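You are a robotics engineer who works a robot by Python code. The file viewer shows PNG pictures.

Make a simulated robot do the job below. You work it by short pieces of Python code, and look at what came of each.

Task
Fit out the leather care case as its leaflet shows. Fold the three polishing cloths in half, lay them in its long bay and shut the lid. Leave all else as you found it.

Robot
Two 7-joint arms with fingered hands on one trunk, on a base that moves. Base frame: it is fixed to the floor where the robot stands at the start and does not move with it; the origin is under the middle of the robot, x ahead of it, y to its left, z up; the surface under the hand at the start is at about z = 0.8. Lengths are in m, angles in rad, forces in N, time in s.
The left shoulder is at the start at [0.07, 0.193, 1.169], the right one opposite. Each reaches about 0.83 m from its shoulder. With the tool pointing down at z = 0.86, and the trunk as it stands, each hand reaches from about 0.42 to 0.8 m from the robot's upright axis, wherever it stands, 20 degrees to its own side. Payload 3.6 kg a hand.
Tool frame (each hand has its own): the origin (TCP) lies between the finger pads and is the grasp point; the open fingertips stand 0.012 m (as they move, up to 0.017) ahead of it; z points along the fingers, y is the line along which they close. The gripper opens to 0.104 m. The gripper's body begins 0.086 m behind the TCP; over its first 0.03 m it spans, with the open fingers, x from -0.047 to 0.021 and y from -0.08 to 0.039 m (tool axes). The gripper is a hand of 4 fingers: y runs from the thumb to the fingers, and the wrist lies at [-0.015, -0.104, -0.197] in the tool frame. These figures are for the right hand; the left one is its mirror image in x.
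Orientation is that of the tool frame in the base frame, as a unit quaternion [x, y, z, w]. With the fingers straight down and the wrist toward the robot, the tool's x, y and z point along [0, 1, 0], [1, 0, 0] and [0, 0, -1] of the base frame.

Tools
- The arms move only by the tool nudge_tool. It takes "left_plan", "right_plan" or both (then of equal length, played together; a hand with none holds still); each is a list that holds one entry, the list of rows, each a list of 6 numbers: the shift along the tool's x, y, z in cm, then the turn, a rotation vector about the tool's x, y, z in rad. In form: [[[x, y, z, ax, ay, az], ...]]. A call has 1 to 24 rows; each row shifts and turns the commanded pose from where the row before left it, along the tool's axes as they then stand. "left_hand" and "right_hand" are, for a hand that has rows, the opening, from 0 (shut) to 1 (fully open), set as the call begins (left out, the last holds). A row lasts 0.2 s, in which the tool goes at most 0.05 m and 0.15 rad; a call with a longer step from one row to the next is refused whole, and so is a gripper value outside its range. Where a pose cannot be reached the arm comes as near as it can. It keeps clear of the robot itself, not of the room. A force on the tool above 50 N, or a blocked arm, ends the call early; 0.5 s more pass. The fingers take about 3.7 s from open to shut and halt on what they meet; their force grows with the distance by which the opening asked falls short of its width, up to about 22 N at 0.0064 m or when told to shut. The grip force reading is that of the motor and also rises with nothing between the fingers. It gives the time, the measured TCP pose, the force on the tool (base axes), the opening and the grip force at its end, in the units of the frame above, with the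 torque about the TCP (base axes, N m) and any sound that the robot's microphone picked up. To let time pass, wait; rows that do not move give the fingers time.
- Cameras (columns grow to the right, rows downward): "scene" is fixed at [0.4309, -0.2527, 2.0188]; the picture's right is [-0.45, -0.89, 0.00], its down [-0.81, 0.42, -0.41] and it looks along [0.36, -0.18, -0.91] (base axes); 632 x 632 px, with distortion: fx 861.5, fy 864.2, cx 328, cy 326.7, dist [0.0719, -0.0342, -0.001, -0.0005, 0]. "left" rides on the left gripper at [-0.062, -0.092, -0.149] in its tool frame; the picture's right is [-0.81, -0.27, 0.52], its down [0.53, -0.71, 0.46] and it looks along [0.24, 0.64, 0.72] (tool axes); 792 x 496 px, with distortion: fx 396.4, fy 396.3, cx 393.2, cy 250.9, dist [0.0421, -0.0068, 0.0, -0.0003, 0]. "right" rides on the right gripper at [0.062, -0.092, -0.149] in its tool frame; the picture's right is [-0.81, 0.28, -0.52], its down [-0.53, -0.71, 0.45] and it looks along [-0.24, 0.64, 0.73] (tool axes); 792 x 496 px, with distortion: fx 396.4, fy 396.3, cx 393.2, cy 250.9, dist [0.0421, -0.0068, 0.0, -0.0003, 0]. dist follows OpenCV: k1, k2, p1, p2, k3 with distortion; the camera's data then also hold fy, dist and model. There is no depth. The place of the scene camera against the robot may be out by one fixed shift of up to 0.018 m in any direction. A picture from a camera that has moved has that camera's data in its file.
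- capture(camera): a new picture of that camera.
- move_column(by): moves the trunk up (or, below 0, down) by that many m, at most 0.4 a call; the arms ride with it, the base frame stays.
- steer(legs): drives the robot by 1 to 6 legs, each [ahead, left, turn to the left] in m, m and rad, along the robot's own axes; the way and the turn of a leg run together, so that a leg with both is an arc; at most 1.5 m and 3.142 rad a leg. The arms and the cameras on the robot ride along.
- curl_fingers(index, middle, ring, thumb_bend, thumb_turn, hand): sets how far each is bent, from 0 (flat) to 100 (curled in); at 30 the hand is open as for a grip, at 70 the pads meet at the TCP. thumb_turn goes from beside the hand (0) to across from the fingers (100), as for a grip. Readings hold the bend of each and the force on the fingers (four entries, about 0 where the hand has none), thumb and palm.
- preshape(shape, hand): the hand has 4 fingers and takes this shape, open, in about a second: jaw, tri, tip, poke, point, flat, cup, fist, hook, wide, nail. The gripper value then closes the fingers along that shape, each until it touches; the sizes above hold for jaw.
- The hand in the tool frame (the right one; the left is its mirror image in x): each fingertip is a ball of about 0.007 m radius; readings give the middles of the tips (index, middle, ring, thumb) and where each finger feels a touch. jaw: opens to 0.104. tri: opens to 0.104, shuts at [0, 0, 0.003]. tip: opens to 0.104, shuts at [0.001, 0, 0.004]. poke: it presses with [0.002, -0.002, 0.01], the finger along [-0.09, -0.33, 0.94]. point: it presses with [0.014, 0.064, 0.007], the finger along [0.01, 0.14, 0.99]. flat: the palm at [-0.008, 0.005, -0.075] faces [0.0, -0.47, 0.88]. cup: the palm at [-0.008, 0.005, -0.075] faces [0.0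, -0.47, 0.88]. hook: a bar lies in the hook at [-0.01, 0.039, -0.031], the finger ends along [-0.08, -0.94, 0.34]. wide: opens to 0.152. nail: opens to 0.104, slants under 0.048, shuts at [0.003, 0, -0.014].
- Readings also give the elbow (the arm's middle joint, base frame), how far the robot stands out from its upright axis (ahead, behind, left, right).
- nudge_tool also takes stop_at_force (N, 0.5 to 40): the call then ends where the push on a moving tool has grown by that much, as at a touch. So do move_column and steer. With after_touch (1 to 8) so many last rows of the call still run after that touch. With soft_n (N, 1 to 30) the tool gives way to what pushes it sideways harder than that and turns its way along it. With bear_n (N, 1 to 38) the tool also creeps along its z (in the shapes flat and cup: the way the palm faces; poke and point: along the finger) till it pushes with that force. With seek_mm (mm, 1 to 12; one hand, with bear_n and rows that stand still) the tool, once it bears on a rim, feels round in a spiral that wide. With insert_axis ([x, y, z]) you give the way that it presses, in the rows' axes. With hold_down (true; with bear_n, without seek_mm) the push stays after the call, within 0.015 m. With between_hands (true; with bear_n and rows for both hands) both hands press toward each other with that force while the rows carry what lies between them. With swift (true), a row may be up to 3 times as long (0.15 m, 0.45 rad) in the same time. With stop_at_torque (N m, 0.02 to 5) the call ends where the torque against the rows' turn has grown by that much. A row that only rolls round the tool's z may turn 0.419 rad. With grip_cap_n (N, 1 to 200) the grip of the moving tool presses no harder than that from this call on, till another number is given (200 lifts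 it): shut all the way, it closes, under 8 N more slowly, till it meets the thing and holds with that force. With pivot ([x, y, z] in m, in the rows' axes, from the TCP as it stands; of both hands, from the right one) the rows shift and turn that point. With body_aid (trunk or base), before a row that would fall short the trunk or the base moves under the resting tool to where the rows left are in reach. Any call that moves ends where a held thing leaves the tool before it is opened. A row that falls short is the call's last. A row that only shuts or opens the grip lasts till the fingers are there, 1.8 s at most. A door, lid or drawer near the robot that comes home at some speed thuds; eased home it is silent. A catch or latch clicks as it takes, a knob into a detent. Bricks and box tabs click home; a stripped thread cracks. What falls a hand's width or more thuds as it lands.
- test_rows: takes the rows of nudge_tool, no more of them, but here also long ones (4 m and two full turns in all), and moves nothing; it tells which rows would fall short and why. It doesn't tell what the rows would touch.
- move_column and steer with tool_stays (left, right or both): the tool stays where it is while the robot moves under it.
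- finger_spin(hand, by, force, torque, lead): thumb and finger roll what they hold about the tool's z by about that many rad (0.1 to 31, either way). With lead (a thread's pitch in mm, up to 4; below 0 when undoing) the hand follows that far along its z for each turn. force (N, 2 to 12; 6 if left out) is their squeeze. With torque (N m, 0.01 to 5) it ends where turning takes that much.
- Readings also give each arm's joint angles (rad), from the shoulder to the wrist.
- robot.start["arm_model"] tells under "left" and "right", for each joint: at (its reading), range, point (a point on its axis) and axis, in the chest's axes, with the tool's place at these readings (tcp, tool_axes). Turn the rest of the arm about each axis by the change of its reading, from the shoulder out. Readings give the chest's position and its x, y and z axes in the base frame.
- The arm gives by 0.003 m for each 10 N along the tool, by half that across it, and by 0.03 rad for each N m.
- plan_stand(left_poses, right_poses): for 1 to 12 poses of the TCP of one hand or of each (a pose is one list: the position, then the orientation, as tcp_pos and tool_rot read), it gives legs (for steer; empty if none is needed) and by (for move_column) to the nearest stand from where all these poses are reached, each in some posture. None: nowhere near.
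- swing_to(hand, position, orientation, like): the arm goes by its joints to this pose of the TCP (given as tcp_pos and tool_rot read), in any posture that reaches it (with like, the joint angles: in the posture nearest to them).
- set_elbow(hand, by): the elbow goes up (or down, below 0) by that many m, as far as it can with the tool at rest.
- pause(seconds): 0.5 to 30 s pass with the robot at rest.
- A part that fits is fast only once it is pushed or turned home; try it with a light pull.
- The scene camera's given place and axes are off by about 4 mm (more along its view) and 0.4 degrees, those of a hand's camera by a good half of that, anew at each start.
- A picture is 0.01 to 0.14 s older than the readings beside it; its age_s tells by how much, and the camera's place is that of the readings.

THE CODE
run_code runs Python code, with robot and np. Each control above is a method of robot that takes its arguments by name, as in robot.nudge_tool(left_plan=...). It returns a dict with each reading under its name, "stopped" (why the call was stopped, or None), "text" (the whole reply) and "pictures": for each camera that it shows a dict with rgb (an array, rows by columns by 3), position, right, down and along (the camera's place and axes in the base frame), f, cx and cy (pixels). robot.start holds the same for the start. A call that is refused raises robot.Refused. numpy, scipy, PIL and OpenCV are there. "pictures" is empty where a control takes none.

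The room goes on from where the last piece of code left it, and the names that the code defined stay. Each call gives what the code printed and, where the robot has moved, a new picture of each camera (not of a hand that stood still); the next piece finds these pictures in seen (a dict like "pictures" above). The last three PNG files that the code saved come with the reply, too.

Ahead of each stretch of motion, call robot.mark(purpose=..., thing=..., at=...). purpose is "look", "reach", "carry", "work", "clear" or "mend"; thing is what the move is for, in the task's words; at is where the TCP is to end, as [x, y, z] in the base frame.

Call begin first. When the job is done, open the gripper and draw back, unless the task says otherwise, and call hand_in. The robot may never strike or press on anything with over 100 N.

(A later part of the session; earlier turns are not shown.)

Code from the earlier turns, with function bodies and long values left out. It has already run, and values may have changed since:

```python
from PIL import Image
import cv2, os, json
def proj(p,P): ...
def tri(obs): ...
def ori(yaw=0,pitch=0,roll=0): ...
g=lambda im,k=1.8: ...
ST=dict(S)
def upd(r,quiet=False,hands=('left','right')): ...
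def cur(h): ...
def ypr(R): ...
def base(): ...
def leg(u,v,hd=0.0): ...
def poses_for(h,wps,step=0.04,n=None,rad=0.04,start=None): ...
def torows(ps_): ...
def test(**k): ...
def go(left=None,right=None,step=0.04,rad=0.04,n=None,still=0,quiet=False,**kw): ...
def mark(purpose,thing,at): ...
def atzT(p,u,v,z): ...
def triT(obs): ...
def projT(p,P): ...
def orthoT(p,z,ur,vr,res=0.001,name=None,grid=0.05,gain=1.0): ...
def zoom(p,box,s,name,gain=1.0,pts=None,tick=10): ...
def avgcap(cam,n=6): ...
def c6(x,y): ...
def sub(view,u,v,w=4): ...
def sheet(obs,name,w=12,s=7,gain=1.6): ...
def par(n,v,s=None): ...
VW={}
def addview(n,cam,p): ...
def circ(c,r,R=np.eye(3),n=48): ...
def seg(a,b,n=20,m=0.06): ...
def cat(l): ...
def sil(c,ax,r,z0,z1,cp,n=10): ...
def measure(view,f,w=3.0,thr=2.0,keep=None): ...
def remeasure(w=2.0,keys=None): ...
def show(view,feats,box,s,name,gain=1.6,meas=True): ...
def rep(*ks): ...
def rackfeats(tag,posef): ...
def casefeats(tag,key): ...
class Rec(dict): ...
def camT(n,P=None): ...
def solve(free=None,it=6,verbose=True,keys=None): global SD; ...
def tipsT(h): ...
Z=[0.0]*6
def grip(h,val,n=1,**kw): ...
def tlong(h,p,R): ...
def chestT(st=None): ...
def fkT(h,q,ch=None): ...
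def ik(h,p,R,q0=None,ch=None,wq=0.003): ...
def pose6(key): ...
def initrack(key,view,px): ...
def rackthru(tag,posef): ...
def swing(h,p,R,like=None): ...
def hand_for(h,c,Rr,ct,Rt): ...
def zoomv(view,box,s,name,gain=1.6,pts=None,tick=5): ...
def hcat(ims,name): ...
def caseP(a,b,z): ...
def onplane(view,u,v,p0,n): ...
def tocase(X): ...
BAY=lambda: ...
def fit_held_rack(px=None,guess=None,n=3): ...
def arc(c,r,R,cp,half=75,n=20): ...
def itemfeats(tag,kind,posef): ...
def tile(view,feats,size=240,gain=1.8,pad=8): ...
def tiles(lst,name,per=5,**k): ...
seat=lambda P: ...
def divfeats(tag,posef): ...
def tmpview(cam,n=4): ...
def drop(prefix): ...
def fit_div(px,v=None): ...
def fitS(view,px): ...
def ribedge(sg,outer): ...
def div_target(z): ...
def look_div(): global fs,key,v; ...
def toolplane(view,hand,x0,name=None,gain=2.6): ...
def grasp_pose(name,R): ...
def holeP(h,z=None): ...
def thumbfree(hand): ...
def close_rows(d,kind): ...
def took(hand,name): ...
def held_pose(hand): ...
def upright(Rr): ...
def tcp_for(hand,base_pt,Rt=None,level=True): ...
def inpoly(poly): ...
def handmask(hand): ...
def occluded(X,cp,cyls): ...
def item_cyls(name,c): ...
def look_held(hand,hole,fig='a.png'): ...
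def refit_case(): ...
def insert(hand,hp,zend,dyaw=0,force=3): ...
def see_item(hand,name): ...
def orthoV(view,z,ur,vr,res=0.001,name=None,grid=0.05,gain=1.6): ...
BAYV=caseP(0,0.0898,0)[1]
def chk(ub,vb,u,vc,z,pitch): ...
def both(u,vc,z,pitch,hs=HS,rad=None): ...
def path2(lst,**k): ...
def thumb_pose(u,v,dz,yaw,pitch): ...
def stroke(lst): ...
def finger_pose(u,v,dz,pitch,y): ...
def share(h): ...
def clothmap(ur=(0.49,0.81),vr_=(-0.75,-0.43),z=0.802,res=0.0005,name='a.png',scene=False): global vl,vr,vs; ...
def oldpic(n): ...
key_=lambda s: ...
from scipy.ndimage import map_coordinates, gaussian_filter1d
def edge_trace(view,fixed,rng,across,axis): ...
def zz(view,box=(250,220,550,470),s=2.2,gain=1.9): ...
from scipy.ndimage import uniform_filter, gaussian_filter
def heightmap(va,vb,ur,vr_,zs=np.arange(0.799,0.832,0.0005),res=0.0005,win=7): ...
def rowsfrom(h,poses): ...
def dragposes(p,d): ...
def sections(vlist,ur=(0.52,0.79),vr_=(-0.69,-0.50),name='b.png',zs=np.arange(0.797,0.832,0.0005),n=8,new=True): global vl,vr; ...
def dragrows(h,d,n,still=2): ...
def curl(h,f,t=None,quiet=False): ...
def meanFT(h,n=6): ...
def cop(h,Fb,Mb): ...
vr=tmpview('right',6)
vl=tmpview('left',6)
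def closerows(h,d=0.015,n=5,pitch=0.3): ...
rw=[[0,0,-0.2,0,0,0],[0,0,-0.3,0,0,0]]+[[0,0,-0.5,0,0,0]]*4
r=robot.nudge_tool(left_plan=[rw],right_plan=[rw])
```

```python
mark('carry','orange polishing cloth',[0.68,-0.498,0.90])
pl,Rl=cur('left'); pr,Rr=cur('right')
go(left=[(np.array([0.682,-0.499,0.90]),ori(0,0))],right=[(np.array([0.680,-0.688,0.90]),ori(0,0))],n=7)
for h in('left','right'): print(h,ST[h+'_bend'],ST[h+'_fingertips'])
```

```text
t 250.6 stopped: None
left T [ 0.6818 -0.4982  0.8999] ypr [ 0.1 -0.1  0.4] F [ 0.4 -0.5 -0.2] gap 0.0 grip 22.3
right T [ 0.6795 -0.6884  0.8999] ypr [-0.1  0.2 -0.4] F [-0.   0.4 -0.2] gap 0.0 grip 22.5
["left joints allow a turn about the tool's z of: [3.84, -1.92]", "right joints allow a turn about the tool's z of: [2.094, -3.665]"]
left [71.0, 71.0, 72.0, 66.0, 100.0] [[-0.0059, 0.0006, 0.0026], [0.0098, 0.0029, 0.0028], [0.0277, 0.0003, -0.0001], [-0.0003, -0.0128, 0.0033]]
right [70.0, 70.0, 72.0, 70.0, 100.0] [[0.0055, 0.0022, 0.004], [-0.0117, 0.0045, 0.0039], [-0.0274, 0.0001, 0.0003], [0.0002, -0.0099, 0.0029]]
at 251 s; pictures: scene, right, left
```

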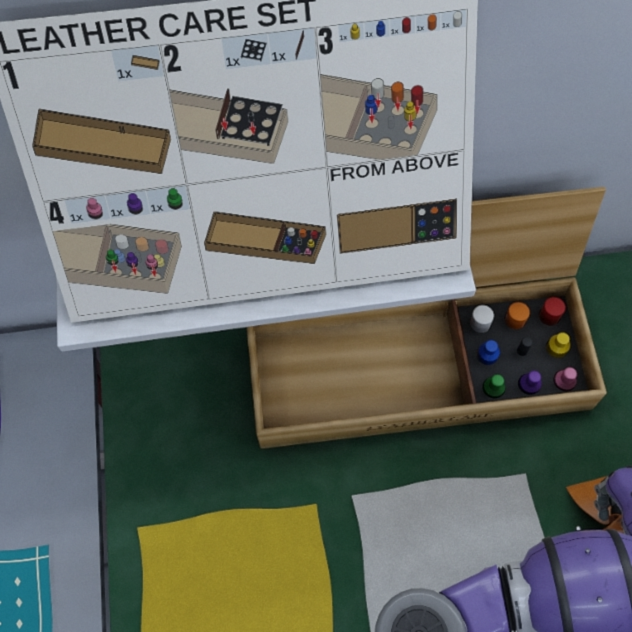

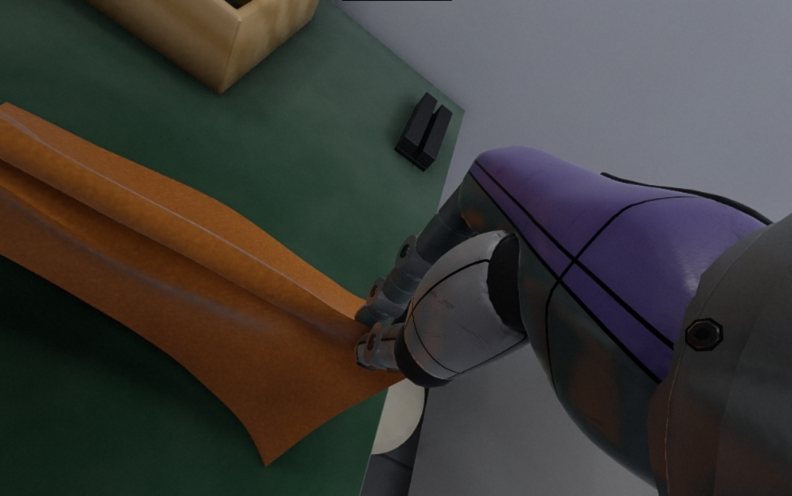

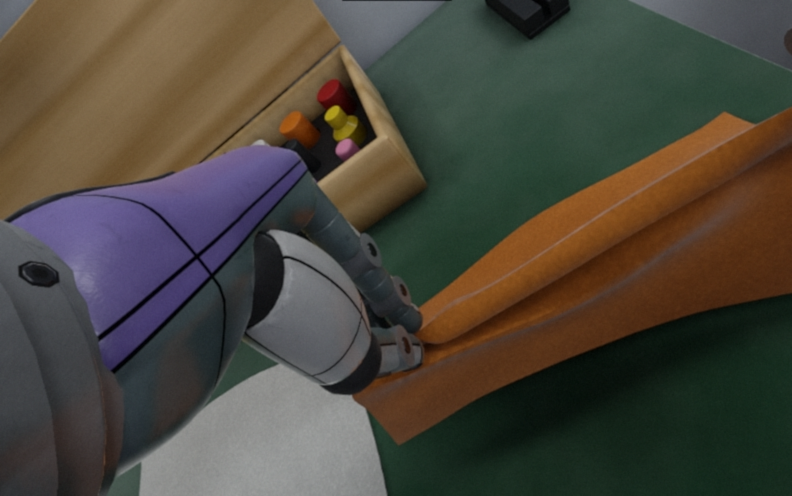

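```python
vl=tmpview('left',8); vr=tmpview('right',8); vs=tmpview('scene',4)
def sections2(vlist,ur,zr,name='b.png',sc=2):
    zs=np.arange(zr[0],zr[1],0.0005); us=np.arange(ur[0],ur[1],0.0005); U,ZZ=np.meshgrid(us,zs[::-1])
    cs=[camT(vl),camT(vr)]; ims=[np.log(VW[x]['p']['rgb'].astype(float).sum(2)+20) for x in(vl,vr)]
    ims=[gaussian_filter(i,0.6)-gaussian_filter(i,2.5) for i in ims]; out=[]
    for vv in vlist:
        ab=0;aa=0;bb=0; As=[];Bs=[]
        for dv in np.arange(-0.012,0.0121,0.0005):
            P=np.c_[U.ravel(),np.full(U.size,vv+dv),ZZ.ravel()]; o=[]
            for c,i in zip(cs,ims):
                px=np.array(proj(c,P)); o.append(map_coordinates(i,[px[:,1],px[:,0]],order=1,cval=0).reshape(U.shape))
            As.append(o[0]); Bs.append(o[1])
        A=np.array(As); Bm=np.array(Bs); A-=gaussian_filter1d(A,6,axis=0); Bm-=gaussian_filter1d(Bm,6,axis=0)
        f=lambda x:gaussian_filter(x.sum(0),2.0)
        s=np.clip(f(A*Bm)/np.sqrt(f(A*A)*f(Bm*Bm)+1e-12),0,1)**1.5*255
        s=cv2.resize(s.astype(np.uint8),None,fx=sc,fy=sc); cv2.putText(s,str(vv),(45,45),0,0.5,255,1)
        for uu in np.arange(np.ceil(ur[0]*50)/50,ur[1],0.02): x=int((uu-ur[0])/0.0005*sc); cv2.line(s,(x,0),(x,6),255,1); cv2.putText(s,'%.2f'%uu,(x-12,20),0,0.35,255,1)
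        for z_ in np.arange(np.ceil(zr[0]*50)/50,zr[1],0.02): y=int((zs[-1]-z_)/0.0005*sc); cv2.line(s,(0,y),(6,y),255,1); cv2.putText(s,'%.2f'%z_,(8,y+4),0,0.35,255,1)
        out.append(s)
    if len(out)%2: out.append(out[0]*0)
    Image.fromarray(np.vstack([np.hstack(out[i:i+2]) for i in range(0,len(out),2)])).save(name)
sections2((-0.55,-0.58,-0.61,-0.64),(0.62,0.78),(0.795,0.915))
Image.fromarray(np.vstack([g(VW[vl]['p']['rgb'],1.6),g(VW[vr]['p']['rgb'],2.2)])).resize((1188,1488),Image.BICUBIC).save('a.png')
print(onplane(vl,724,112,[0,0,0.802],[0,0,1]),onplane(vr,7,103,[0,0,0.802],[0,0,1]),tri([(camT(vr),7,103),(camT(vs),567,487)]))
for uu in(0.65,0.66,0.67): print(uu,onplane(vr,266,465,[uu,0,0],[1,0,0]),onplane(vl,401,444,[uu,0,0],[1,0,0]))
```

```text
[ 0.7526 -0.7073  0.802 ] [ 0.7414 -0.4638  0.802 ] (array([ 0.7422, -0.4632,  0.8011]), [0.000231828352022078, 0.00023182835202213177])
0.65 [ 0.65   -0.7211  0.674 ] [ 0.65   -0.4587  0.847 ]
0.66 [ 0.66   -0.7365  0.6137] [ 0.66   -0.4419  0.8143]
0.67 [ 0.67   -0.7518  0.5534] [ 0.67   -0.425   0.7816]
at 251 s; pictures: b.png, a.png
```

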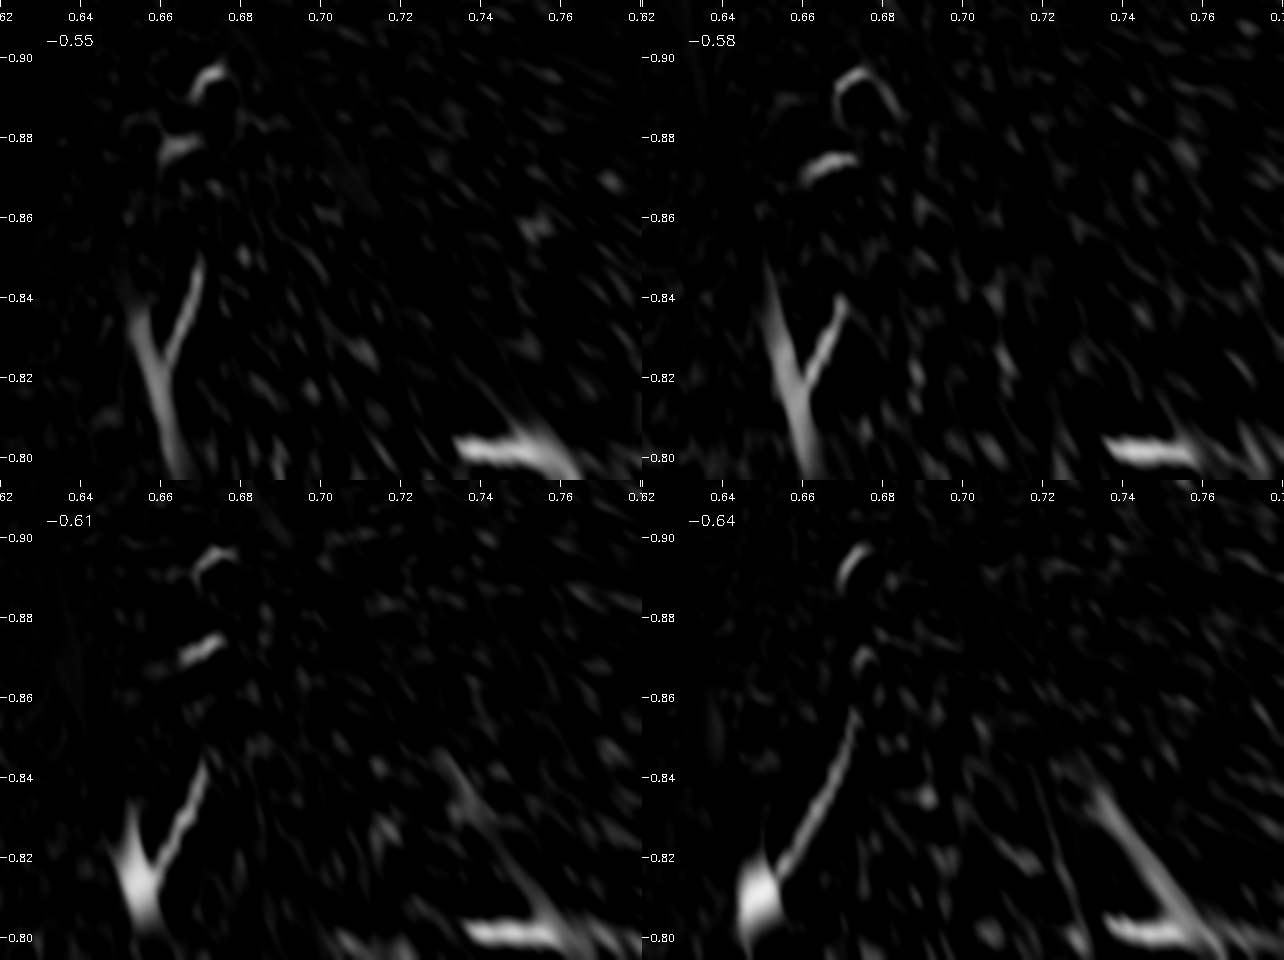

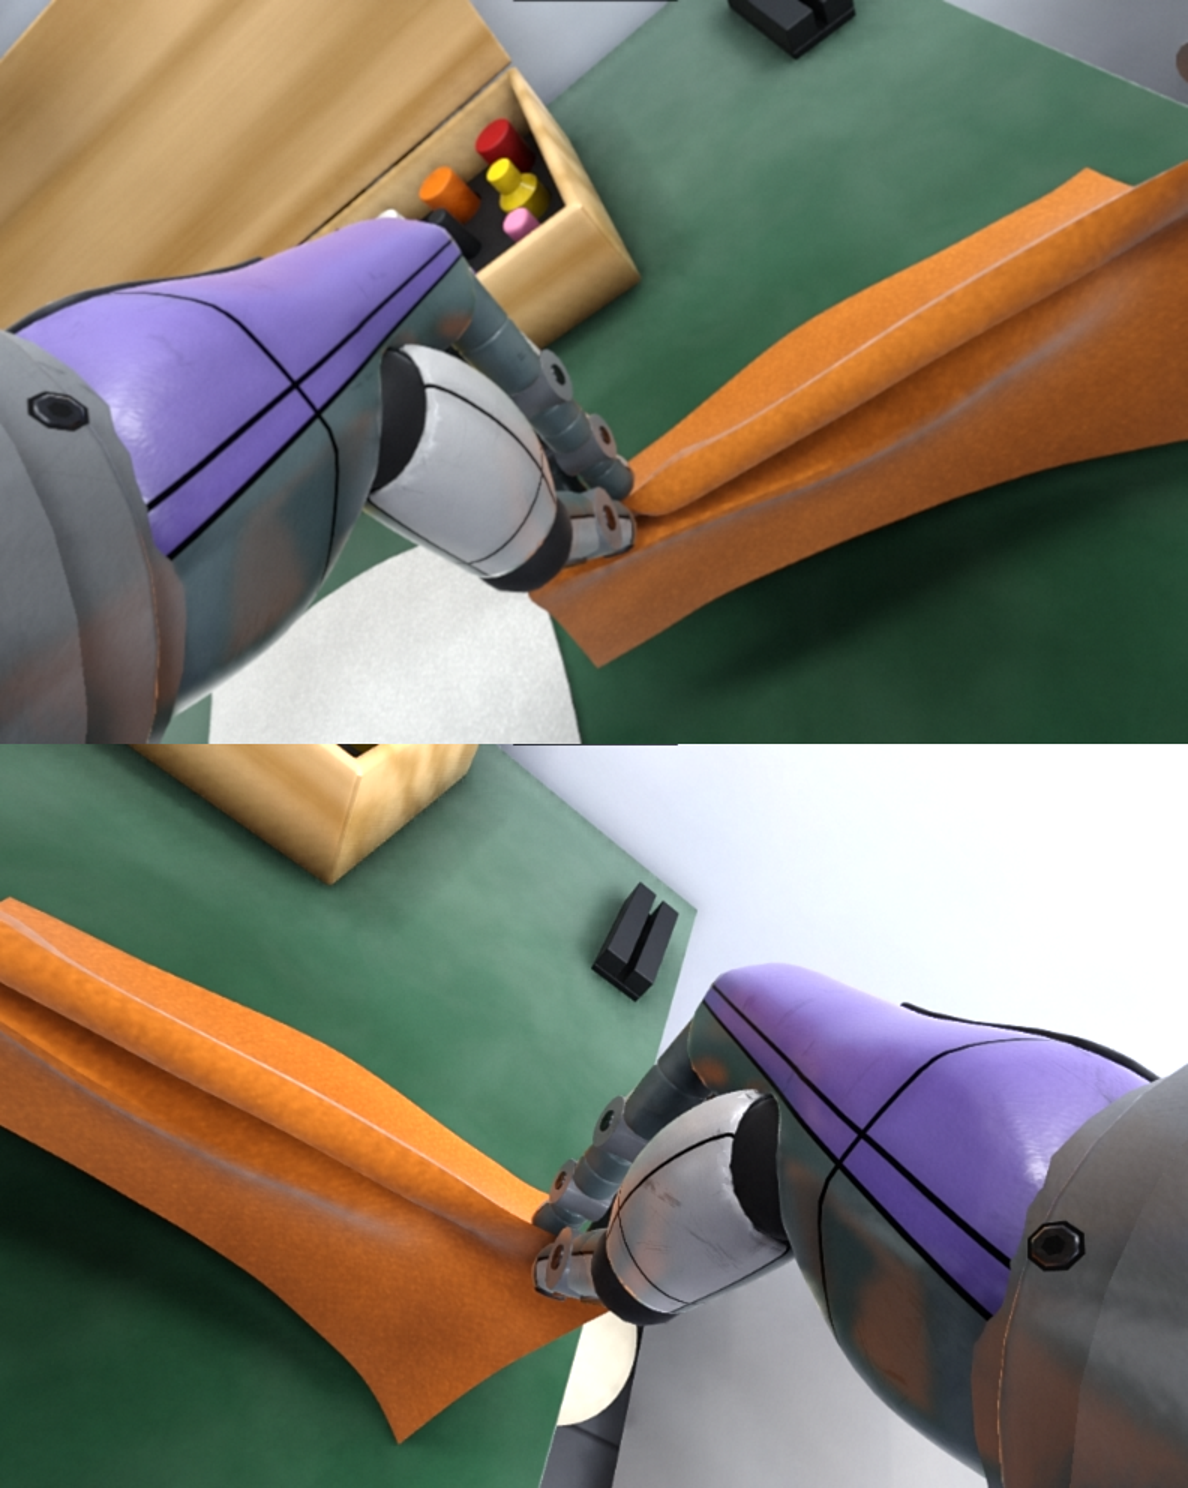

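```python
mark('carry','orange polishing cloth',[0.72,-0.22,0.965])
pl,Rl=cur('left'); pr,Rr=cur('right')
go(left=[(np.array([0.72,-0.498,0.965]),ori(0,12))],right=[(np.array([0.718,-0.688,0.965]),ori(0,12))],n=7)
r=robot.steer(legs=[leg(0.175,-0.20,0)]); upd(r); print(base())
for h in('left','right'): print(h,ST[h+'_bend'],ST[h+'_fingertips'],ST[h+'_joint angles'])
```

```text
t 252.5 stopped: None
left T [ 0.72   -0.4988  0.9649] ypr [ 0.1 12.1 -0.4] F [0.4 0.1 0. ] gap 0.0 grip 21.8
right T [ 0.7182 -0.6879  0.9656] ypr [-0.1 12.1  0.1] F [-0.3 -0.2 -0.4] gap 0.0 grip 21.7
["left joints allow a turn about the tool's z of: [3.84, -1.92]", "right joints allow a turn about the tool's z of: [2.094, -3.665]"]
t 255.8 stopped: None
left T [ 0.7309 -0.2253  0.9647] ypr [ 0.1 12.1 -0.2] F [0.3 0.  0.1] gap 0.0 grip 22.5
right T [ 0.7291 -0.4151  0.965 ] ypr [-0.1 12.1  0.2] F [-0.2 -0.2 -0.4] gap 0.0 grip 21.8
(np.float64(0.18117576184571724), np.float64(-0.20510349416727142), np.float64(-0.005934149601134087))
left [71.0, 71.0, 72.0, 66.0, 100.0] [[-0.0059, 0.0006, 0.0026], [0.0098, 0.0029, 0.0028], [0.0277, 0.0003, -0.0001], [-0.0003, -0.0128, 0.0033]] [2.178, 0.382, -1.372, 1.965, 0.791, -1.709, 1.452]
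right [70.0, 70.0, 72.0, 70.0, 100.0] [[0.0055, 0.0022, 0.004], [-0.0115, 0.0049, 0.0055], [-0.0274, 0.0001, 0.0003], [-0.0001, -0.0103, 0.0041]] [1.925, 1.058, -1.051, 2.18, 0.906, -1.449, 1.021]
at 256 s; pictures: scene, right, left
```

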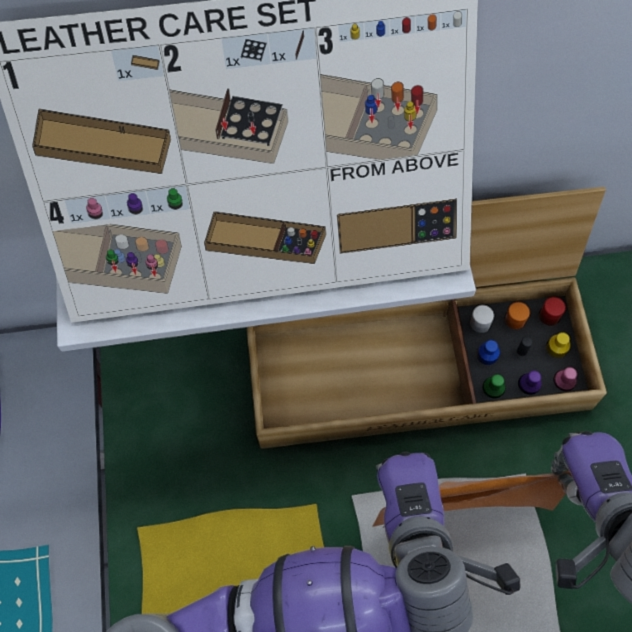

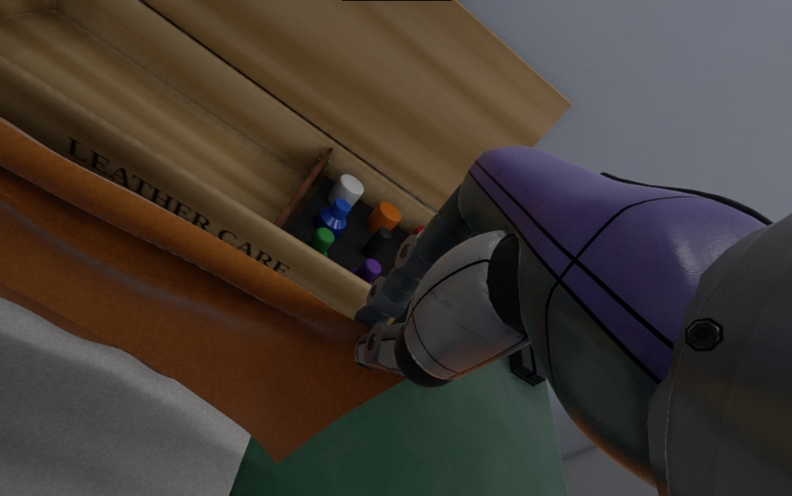

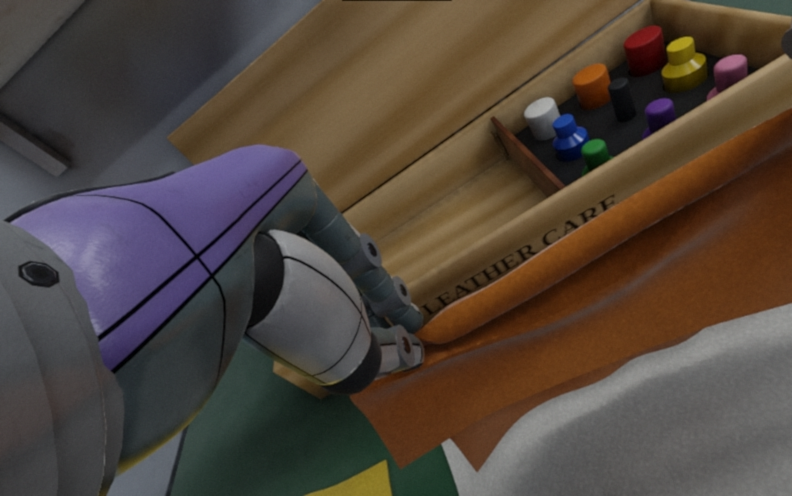

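```python
vl=tmpview('left',4); vr=tmpview('right',4); vs=tmpview('scene',3)
Image.fromarray(np.hstack([orthoV(vv,0.870,(0.80,1.08),(-0.42,0.0),0.0007,gain=1.8) for vv in(vl,vr,vs)])).save('a.png')
print(BAYV)
lay=[(0.80,BAYV,0.965,22,0.095,0.05),(0.90,BAYV,0.93,25,0.095,0.04),(0.972,BAYV,0.88,25,0.095,0.03),(0.998,BAYV,0.836,25,0.095)]
test(**path2(lay),step=0.025)
print(tri([(camT(vl),401,468),(camT(vs),374,525)]), tri([(camT(vr),276,463),(camT(vs),551,510)]))
```

```text
-0.19494961035611902
17 rows: every row is in reach
(array([ 0.705 , -0.1785,  0.8973]), [0.0009041961146279145, 0.0009041961146281365]) (array([ 0.7041, -0.4188,  0.8551]), [0.00042061420149617487, 0.0004206142014962542])
at 257 s; pictures: scene, a.png
```

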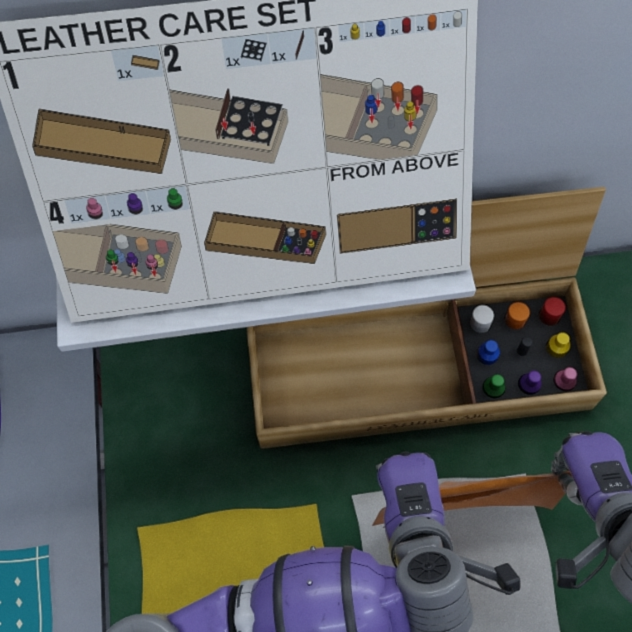

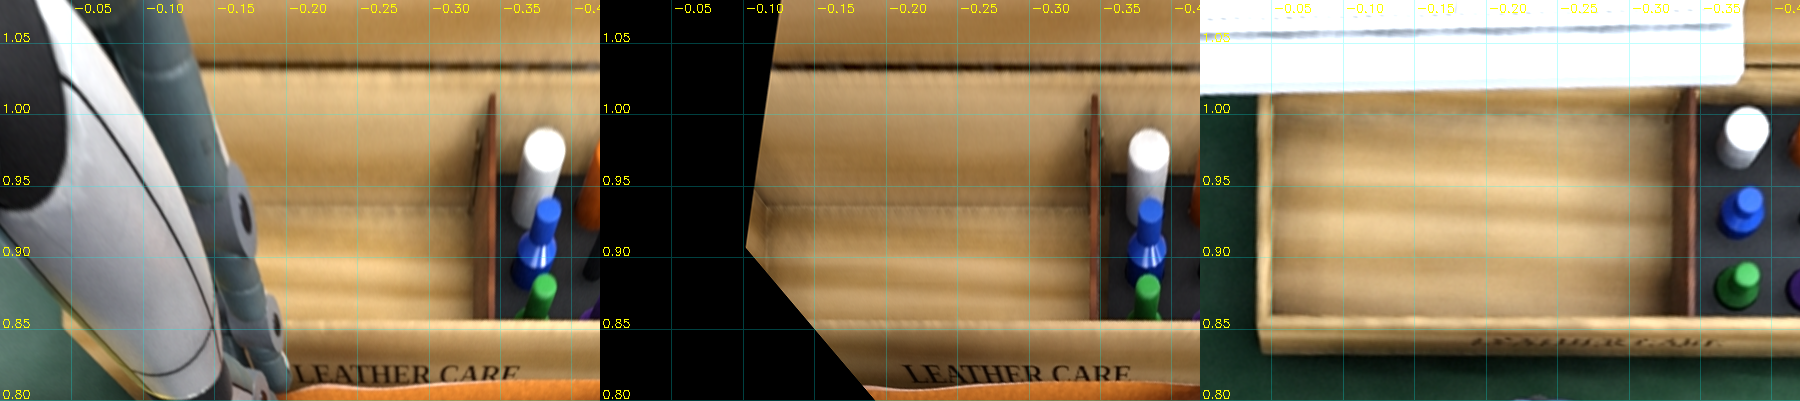

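```python
VC=-0.198
lay=[(0.80,VC,0.965,22,0.095,0.05),(0.90,VC,0.93,25,0.095,0.04),(0.972,VC,0.882,25,0.095,0.03),(0.998,VC,0.837,25,0.095)]
mark('carry','orange polishing cloth',[0.998,VC+0.095,0.837])
go(**path2(lay),step=0.022)
for h in('left','right'): print(h,ST[h+'_bend'],ST[h+'_fingertips'],ST[h+'_joint angles'])
```

```text
t 261.0 stopped: None
left T [ 0.9977 -0.1029  0.8372] ypr [ 0.1 24.9 -0.4] F [0.7 0.2 0.6] gap 0.0 grip 21.6
right T [ 0.9975 -0.292   0.8367] ypr [-0.1 24.9 -0.1] F [-0.4 -0.3  0. ] gap 0.0 grip 22.2
["left joints allow a turn about the tool's z of: [0.349, -0.698]", "right joints allow a turn about the tool's z of: [0.698, -0.349]"]
left [71.0, 71.0, 72.0, 66.0, 100.0] [[-0.0059, 0.0006, 0.0026], [0.0098, 0.0029, 0.0028], [0.0277, -0.0012, -0.0004], [-0.0003, -0.0128, 0.0033]] [1.951, 0.293, -1.473, 0.876, 0.494, -0.672, 1.082]
right [70.0, 70.0, 72.0, 70.0, 100.0] [[0.0055, 0.0022, 0.004], [-0.0122, 0.0065, 0.0043], [-0.0274, 0.0001, 0.0003], [-0.0001, -0.0103, 0.0041]] [1.868, 0.211, -1.25, 0.831, 0.377, -0.723, 0.956]
at 261 s; pictures: scene, right, left
```

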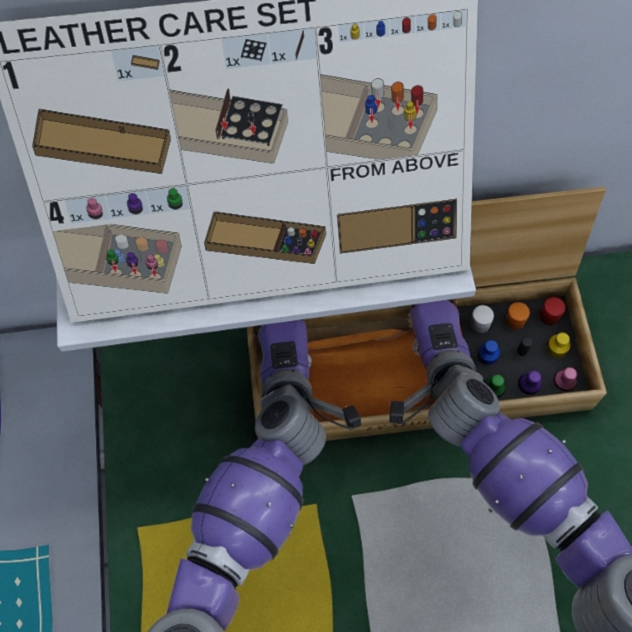

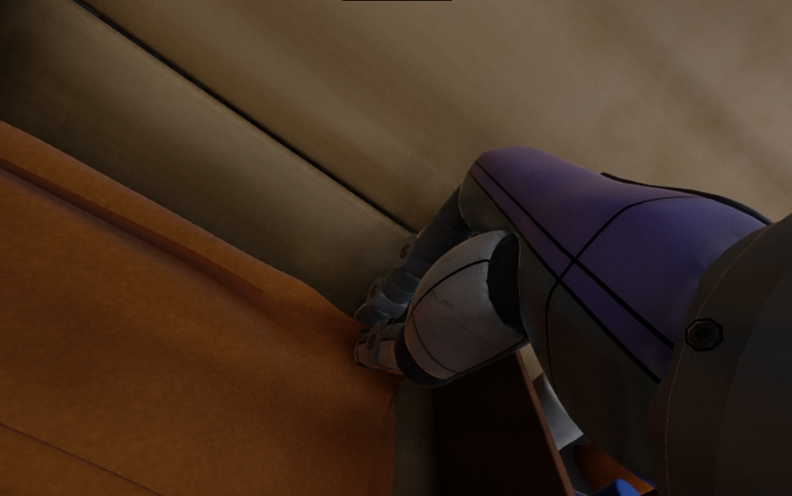

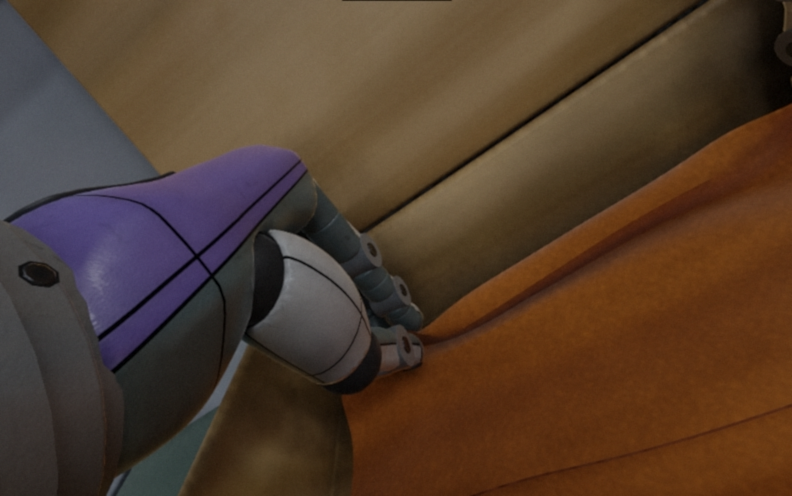

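```python
def baymap(name='a.png',z=0.812,n=6,res=0.0005):
    global vl,vr,vs
    vl=tmpview('left',n); vr=tmpview('right',n); vs=tmpview('scene',n)
    ims=[orthoV(vv,z,(0.84,1.05),(-0.36,-0.03),res,gain=gn) for vv,gn in((vl,2.2),(vr,3.0),(vs,1.7))]
    Image.fromarray(np.vstack([np.hstack(ims[:2]),np.hstack([ims[2],ims[2]*0])])).save(name)
baymap()
sections2((-0.15,-0.18,-0.21,-0.24),(0.87,1.03),(0.80,0.85))
```

```text
at 261 s; pictures: a.png, b.png
```

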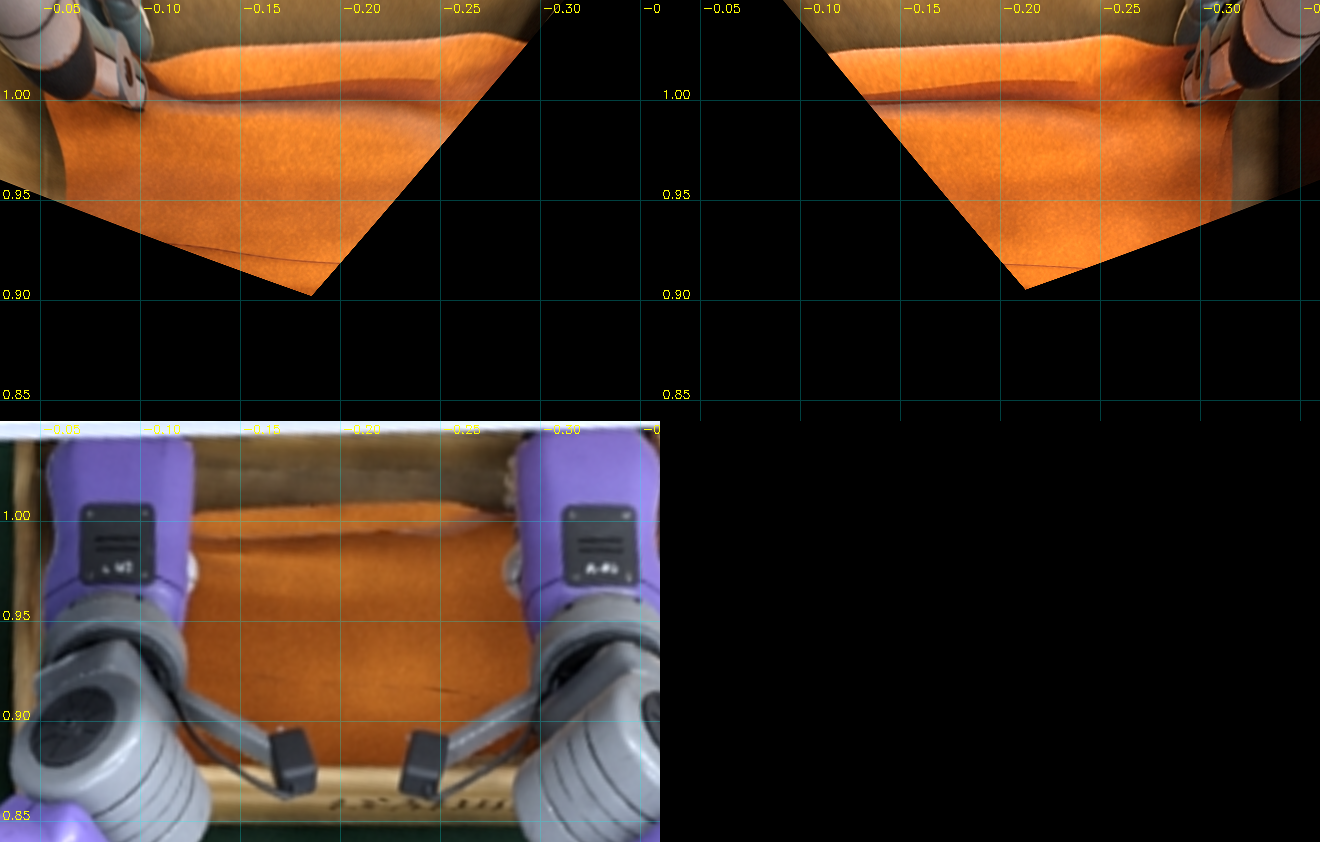

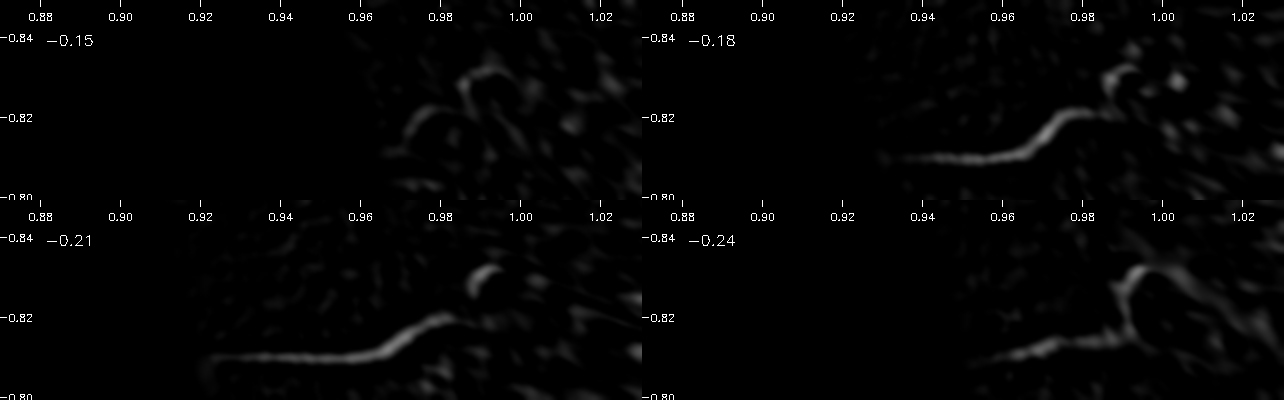

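```python
mark('clear','orange polishing cloth',[0.955,VC+0.095,0.868])
go(**path2([(0.992,VC,0.838,25,0.095,0.004),(0.985,VC,0.862,22,0.095,0.01),(0.955,VC,0.872,12,0.095)]),n=9,left_hand=0.15,right_hand=0.15)
baymap()
sections2((-0.15,-0.18,-0.21,-0.24),(0.87,1.03),(0.80,0.85))
```

```text
t 263.1 stopped: None
left T [ 0.9552 -0.1024  0.8715] ypr [-0.1 12.2  0.4] F [0.5 0.1 0.1] gap 0.0151 grip 0.1
right T [ 0.9555 -0.2932  0.8722] ypr [ 0.2 12.4  0.1] F [-0.3 -0.5 -0.1] gap 0.0157 grip 0.1
["left joints allow a turn about the tool's z of: [0.873, -0.873]", "right joints allow a turn about the tool's z of: [0.873, -0.873]"]
at 263 s; pictures: scene, right, left, a.png, b.png
```

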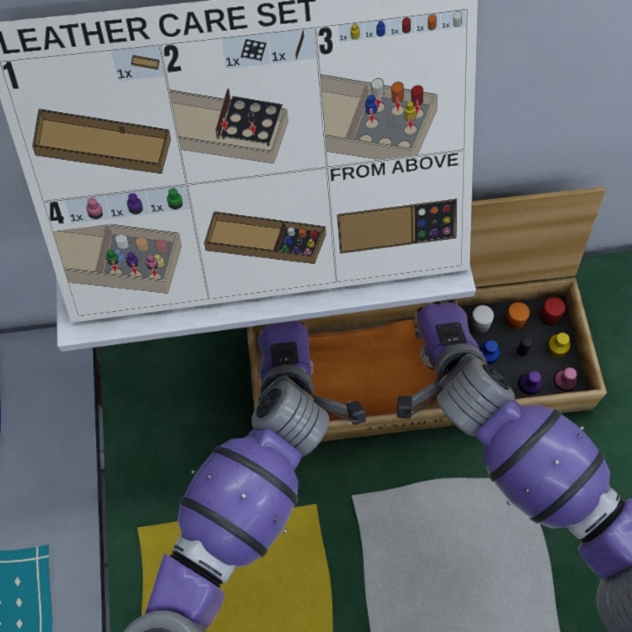

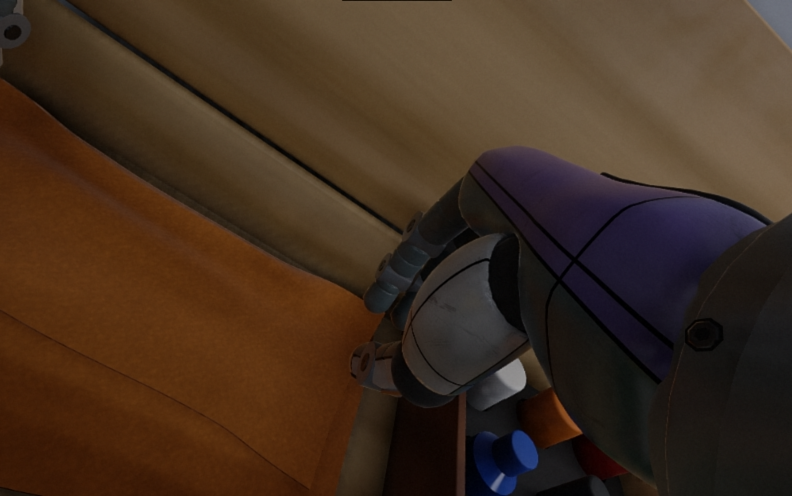

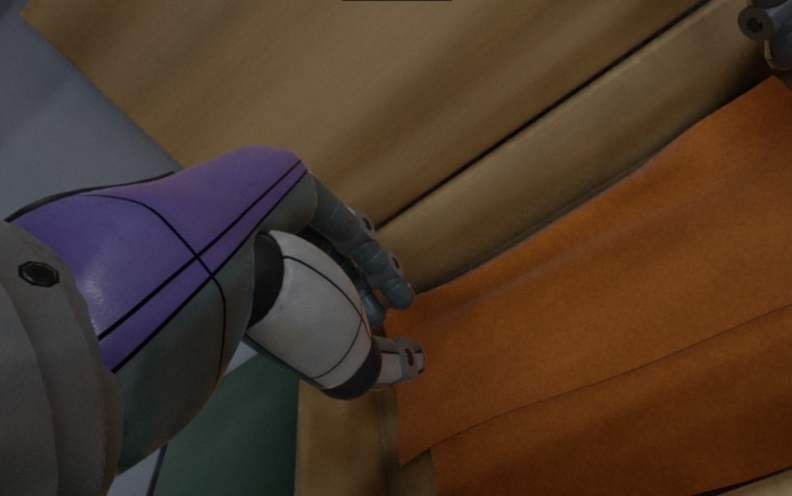

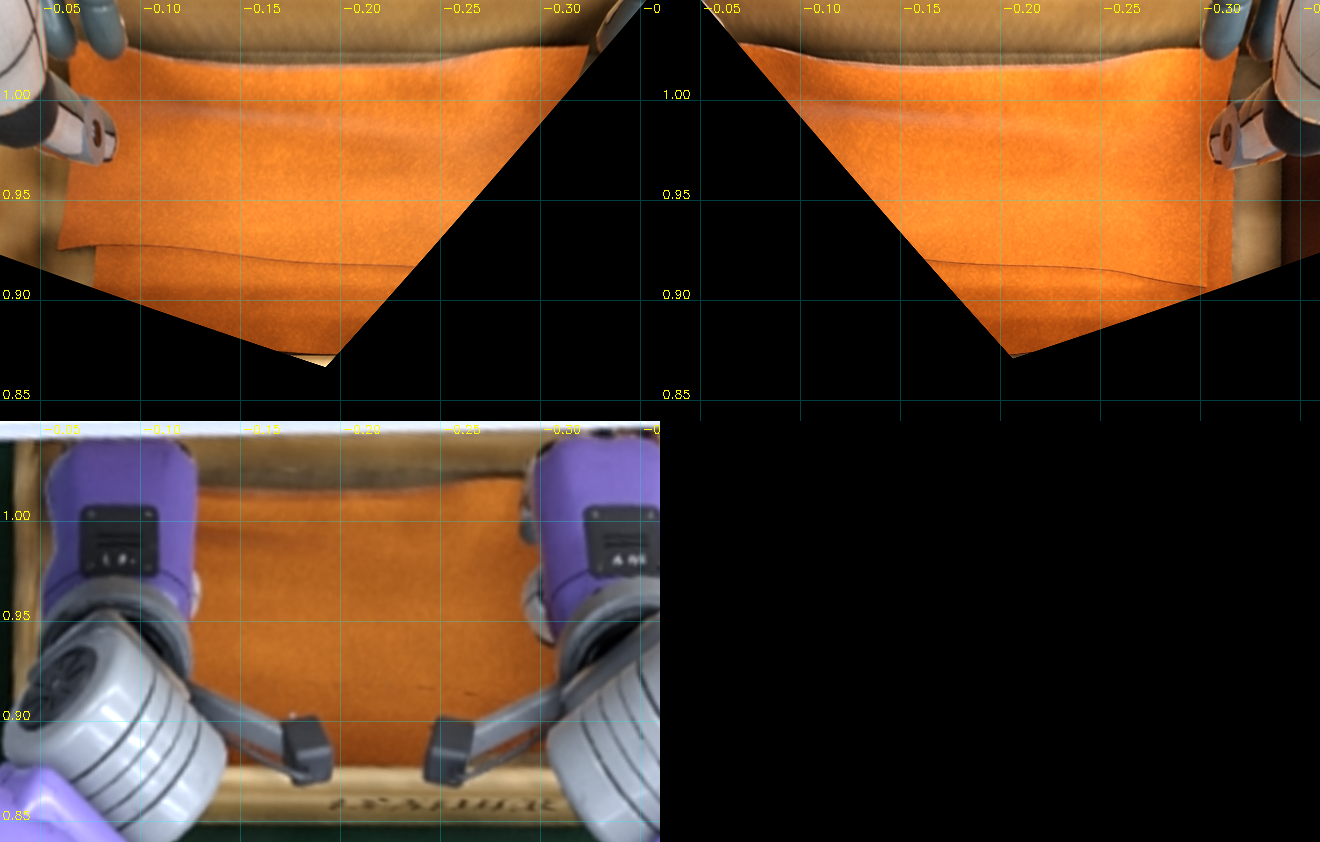

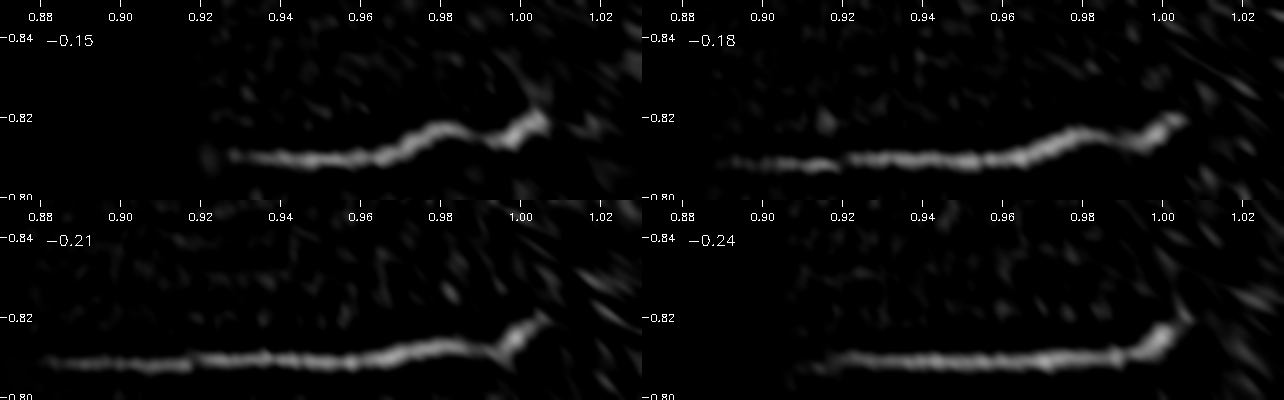

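```python
mark('mend','orange polishing cloth',[0.94,-0.125,0.822])
r=robot.curl_fingers(index=62,middle=62,ring=62,thumb_turn=15,thumb_bend=40,hand='left'); upd(r,hands=['left']); print(ST['left_bend'],ST['left_fingertips'])
Rd=ori(0,10); tip=np.array(ST['left_fingertips'])[:2].mean(0)
start=np.array([0.953,-0.125,0.8105+0.007+0.004])-Rd@tip; end=start+[-0.052,-0.010,-0.004]
print(start,end)
test(left=[(start,Rd),(end,Rd)])
```

```text
t 264.4 stopped: None
left T [ 0.9551 -0.1024  0.8713] ypr [-0.1 12.2  0.4] F [0.6 0.2 0.2] gap 0.0564 grip 0.2
[62.0, 62.0, 62.0, 42.0, 80.0] [[-0.0062, 0.0176, 0.004], [0.0105, 0.0185, 0.004], [0.0276, 0.0181, 0.0007], [-0.0319, -0.0496, 0.0]]
[ 0.9345 -0.1272  0.8223] [ 0.8825 -0.1372  0.8183]
4 rows: every row is in reach
at 264 s; pictures: scene, left
```

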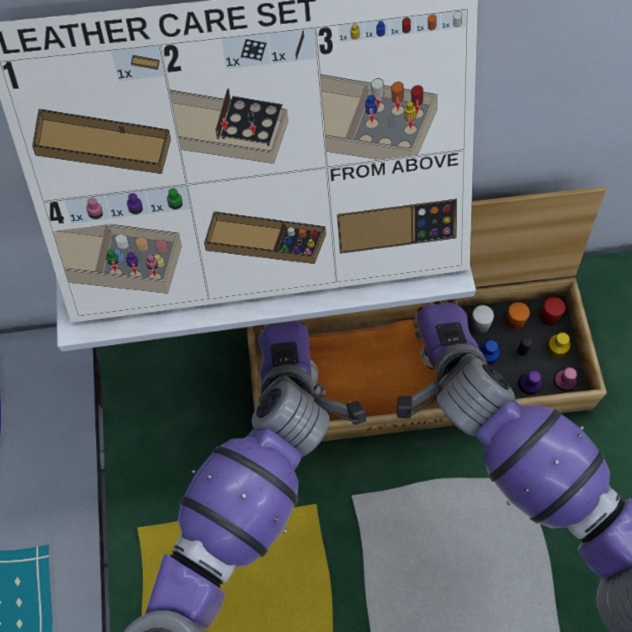

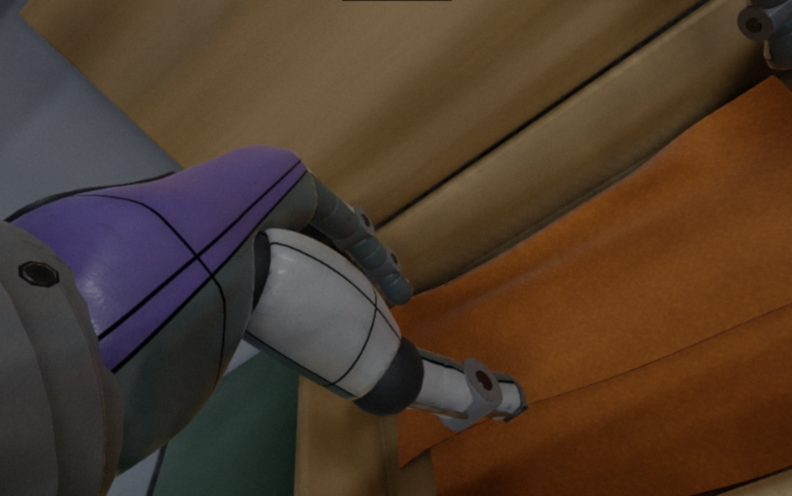

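```python
r=robot.pause(seconds=0.5); upd(r,hands=['left']); print(ST['left_bend'],ST['left_fingertips'])
Image.fromarray(g(robot.capture(camera='left')['pictures']['left']['rgb'],1.8)).save('a.png')
```

```text
t 264.9 stopped: None
left T [ 0.9551 -0.1024  0.8713] ypr [-0.1 12.2  0.4] F [0.5 0.1 0.2] gap 0.0624 grip 0.1
[62.0, 62.0, 62.0, 42.0, 70.0] [[-0.0062, 0.0176, 0.004], [0.0105, 0.0185, 0.004], [0.0276, 0.0181, 0.0007], [-0.0479, -0.0477, -0.0053]]
at 265 s; pictures: scene, left, a.png
```

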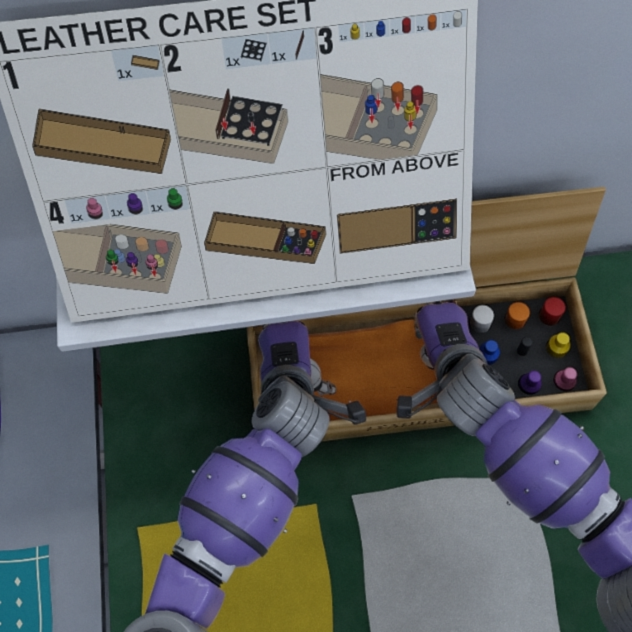

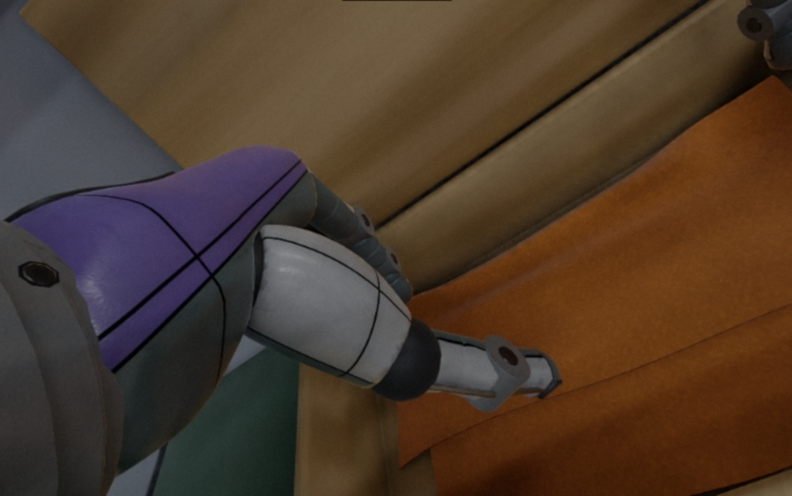

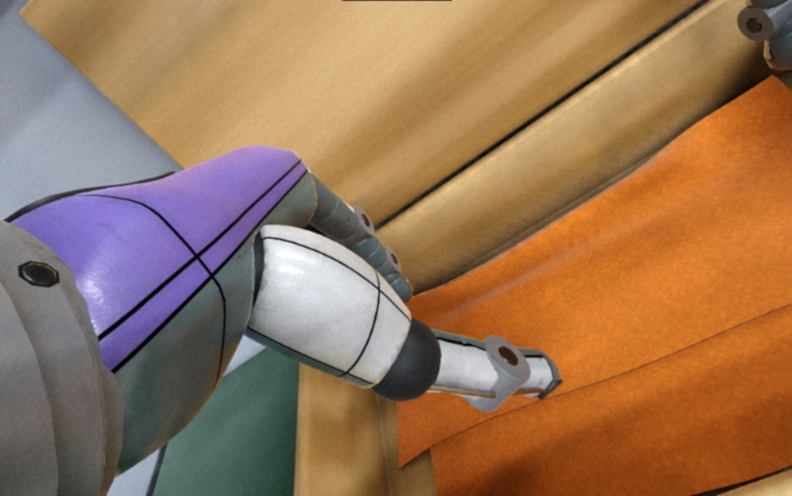

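```python
pl,Rl=cur('left')
go(left=[(start+[0.002,0,0.03],Rd,0.02),(start,Rd)],n=11); print(ST['left_bend'],ST['left_fingertips'])
r=robot.nudge_tool(left_plan=[dragrows('left',[-0.030,-0.006,0],8,2)],bear_n=2.5); upd(r,hands=['left']); print(ST['left_bend'],tipsT('left').round(4))
baymap()
```

```text
t 267.5 stopped: None
left T [ 0.9341 -0.1279  0.8226] ypr [ 0.1 10.  -0.1] F [0.5 0.1 0.1] gap 0.105 grip 0.2
["left joints allow a turn about the tool's z of: [1.047, -0.524]"]
[62.0, 62.0, 62.0, 39.0, 14.0] [[-0.0062, 0.0176, 0.004], [0.0105, 0.0185, 0.004], [0.0276, 0.0181, 0.0007], [-0.1003, -0.0262, -0.056]]
t 269.9 stopped: None
left T [ 0.9068 -0.133   0.8182] ypr [ 0.2 10.4 -0.3] F [2.8 0.3 4.4] gap 0.1053 grip 0.2
["left joints allow a turn about the tool's z of: [1.222, -0.698]"]
[61.0, 60.0, 62.0, 39.0, 14.0] [[ 0.9248 -0.1392  0.8175]
 [ 0.9267 -0.1221  0.8185]
 [ 0.9246 -0.1053  0.8206]
 [ 0.871  -0.2331  0.8691]]
at 270 s; pictures: scene, left, a.png
```

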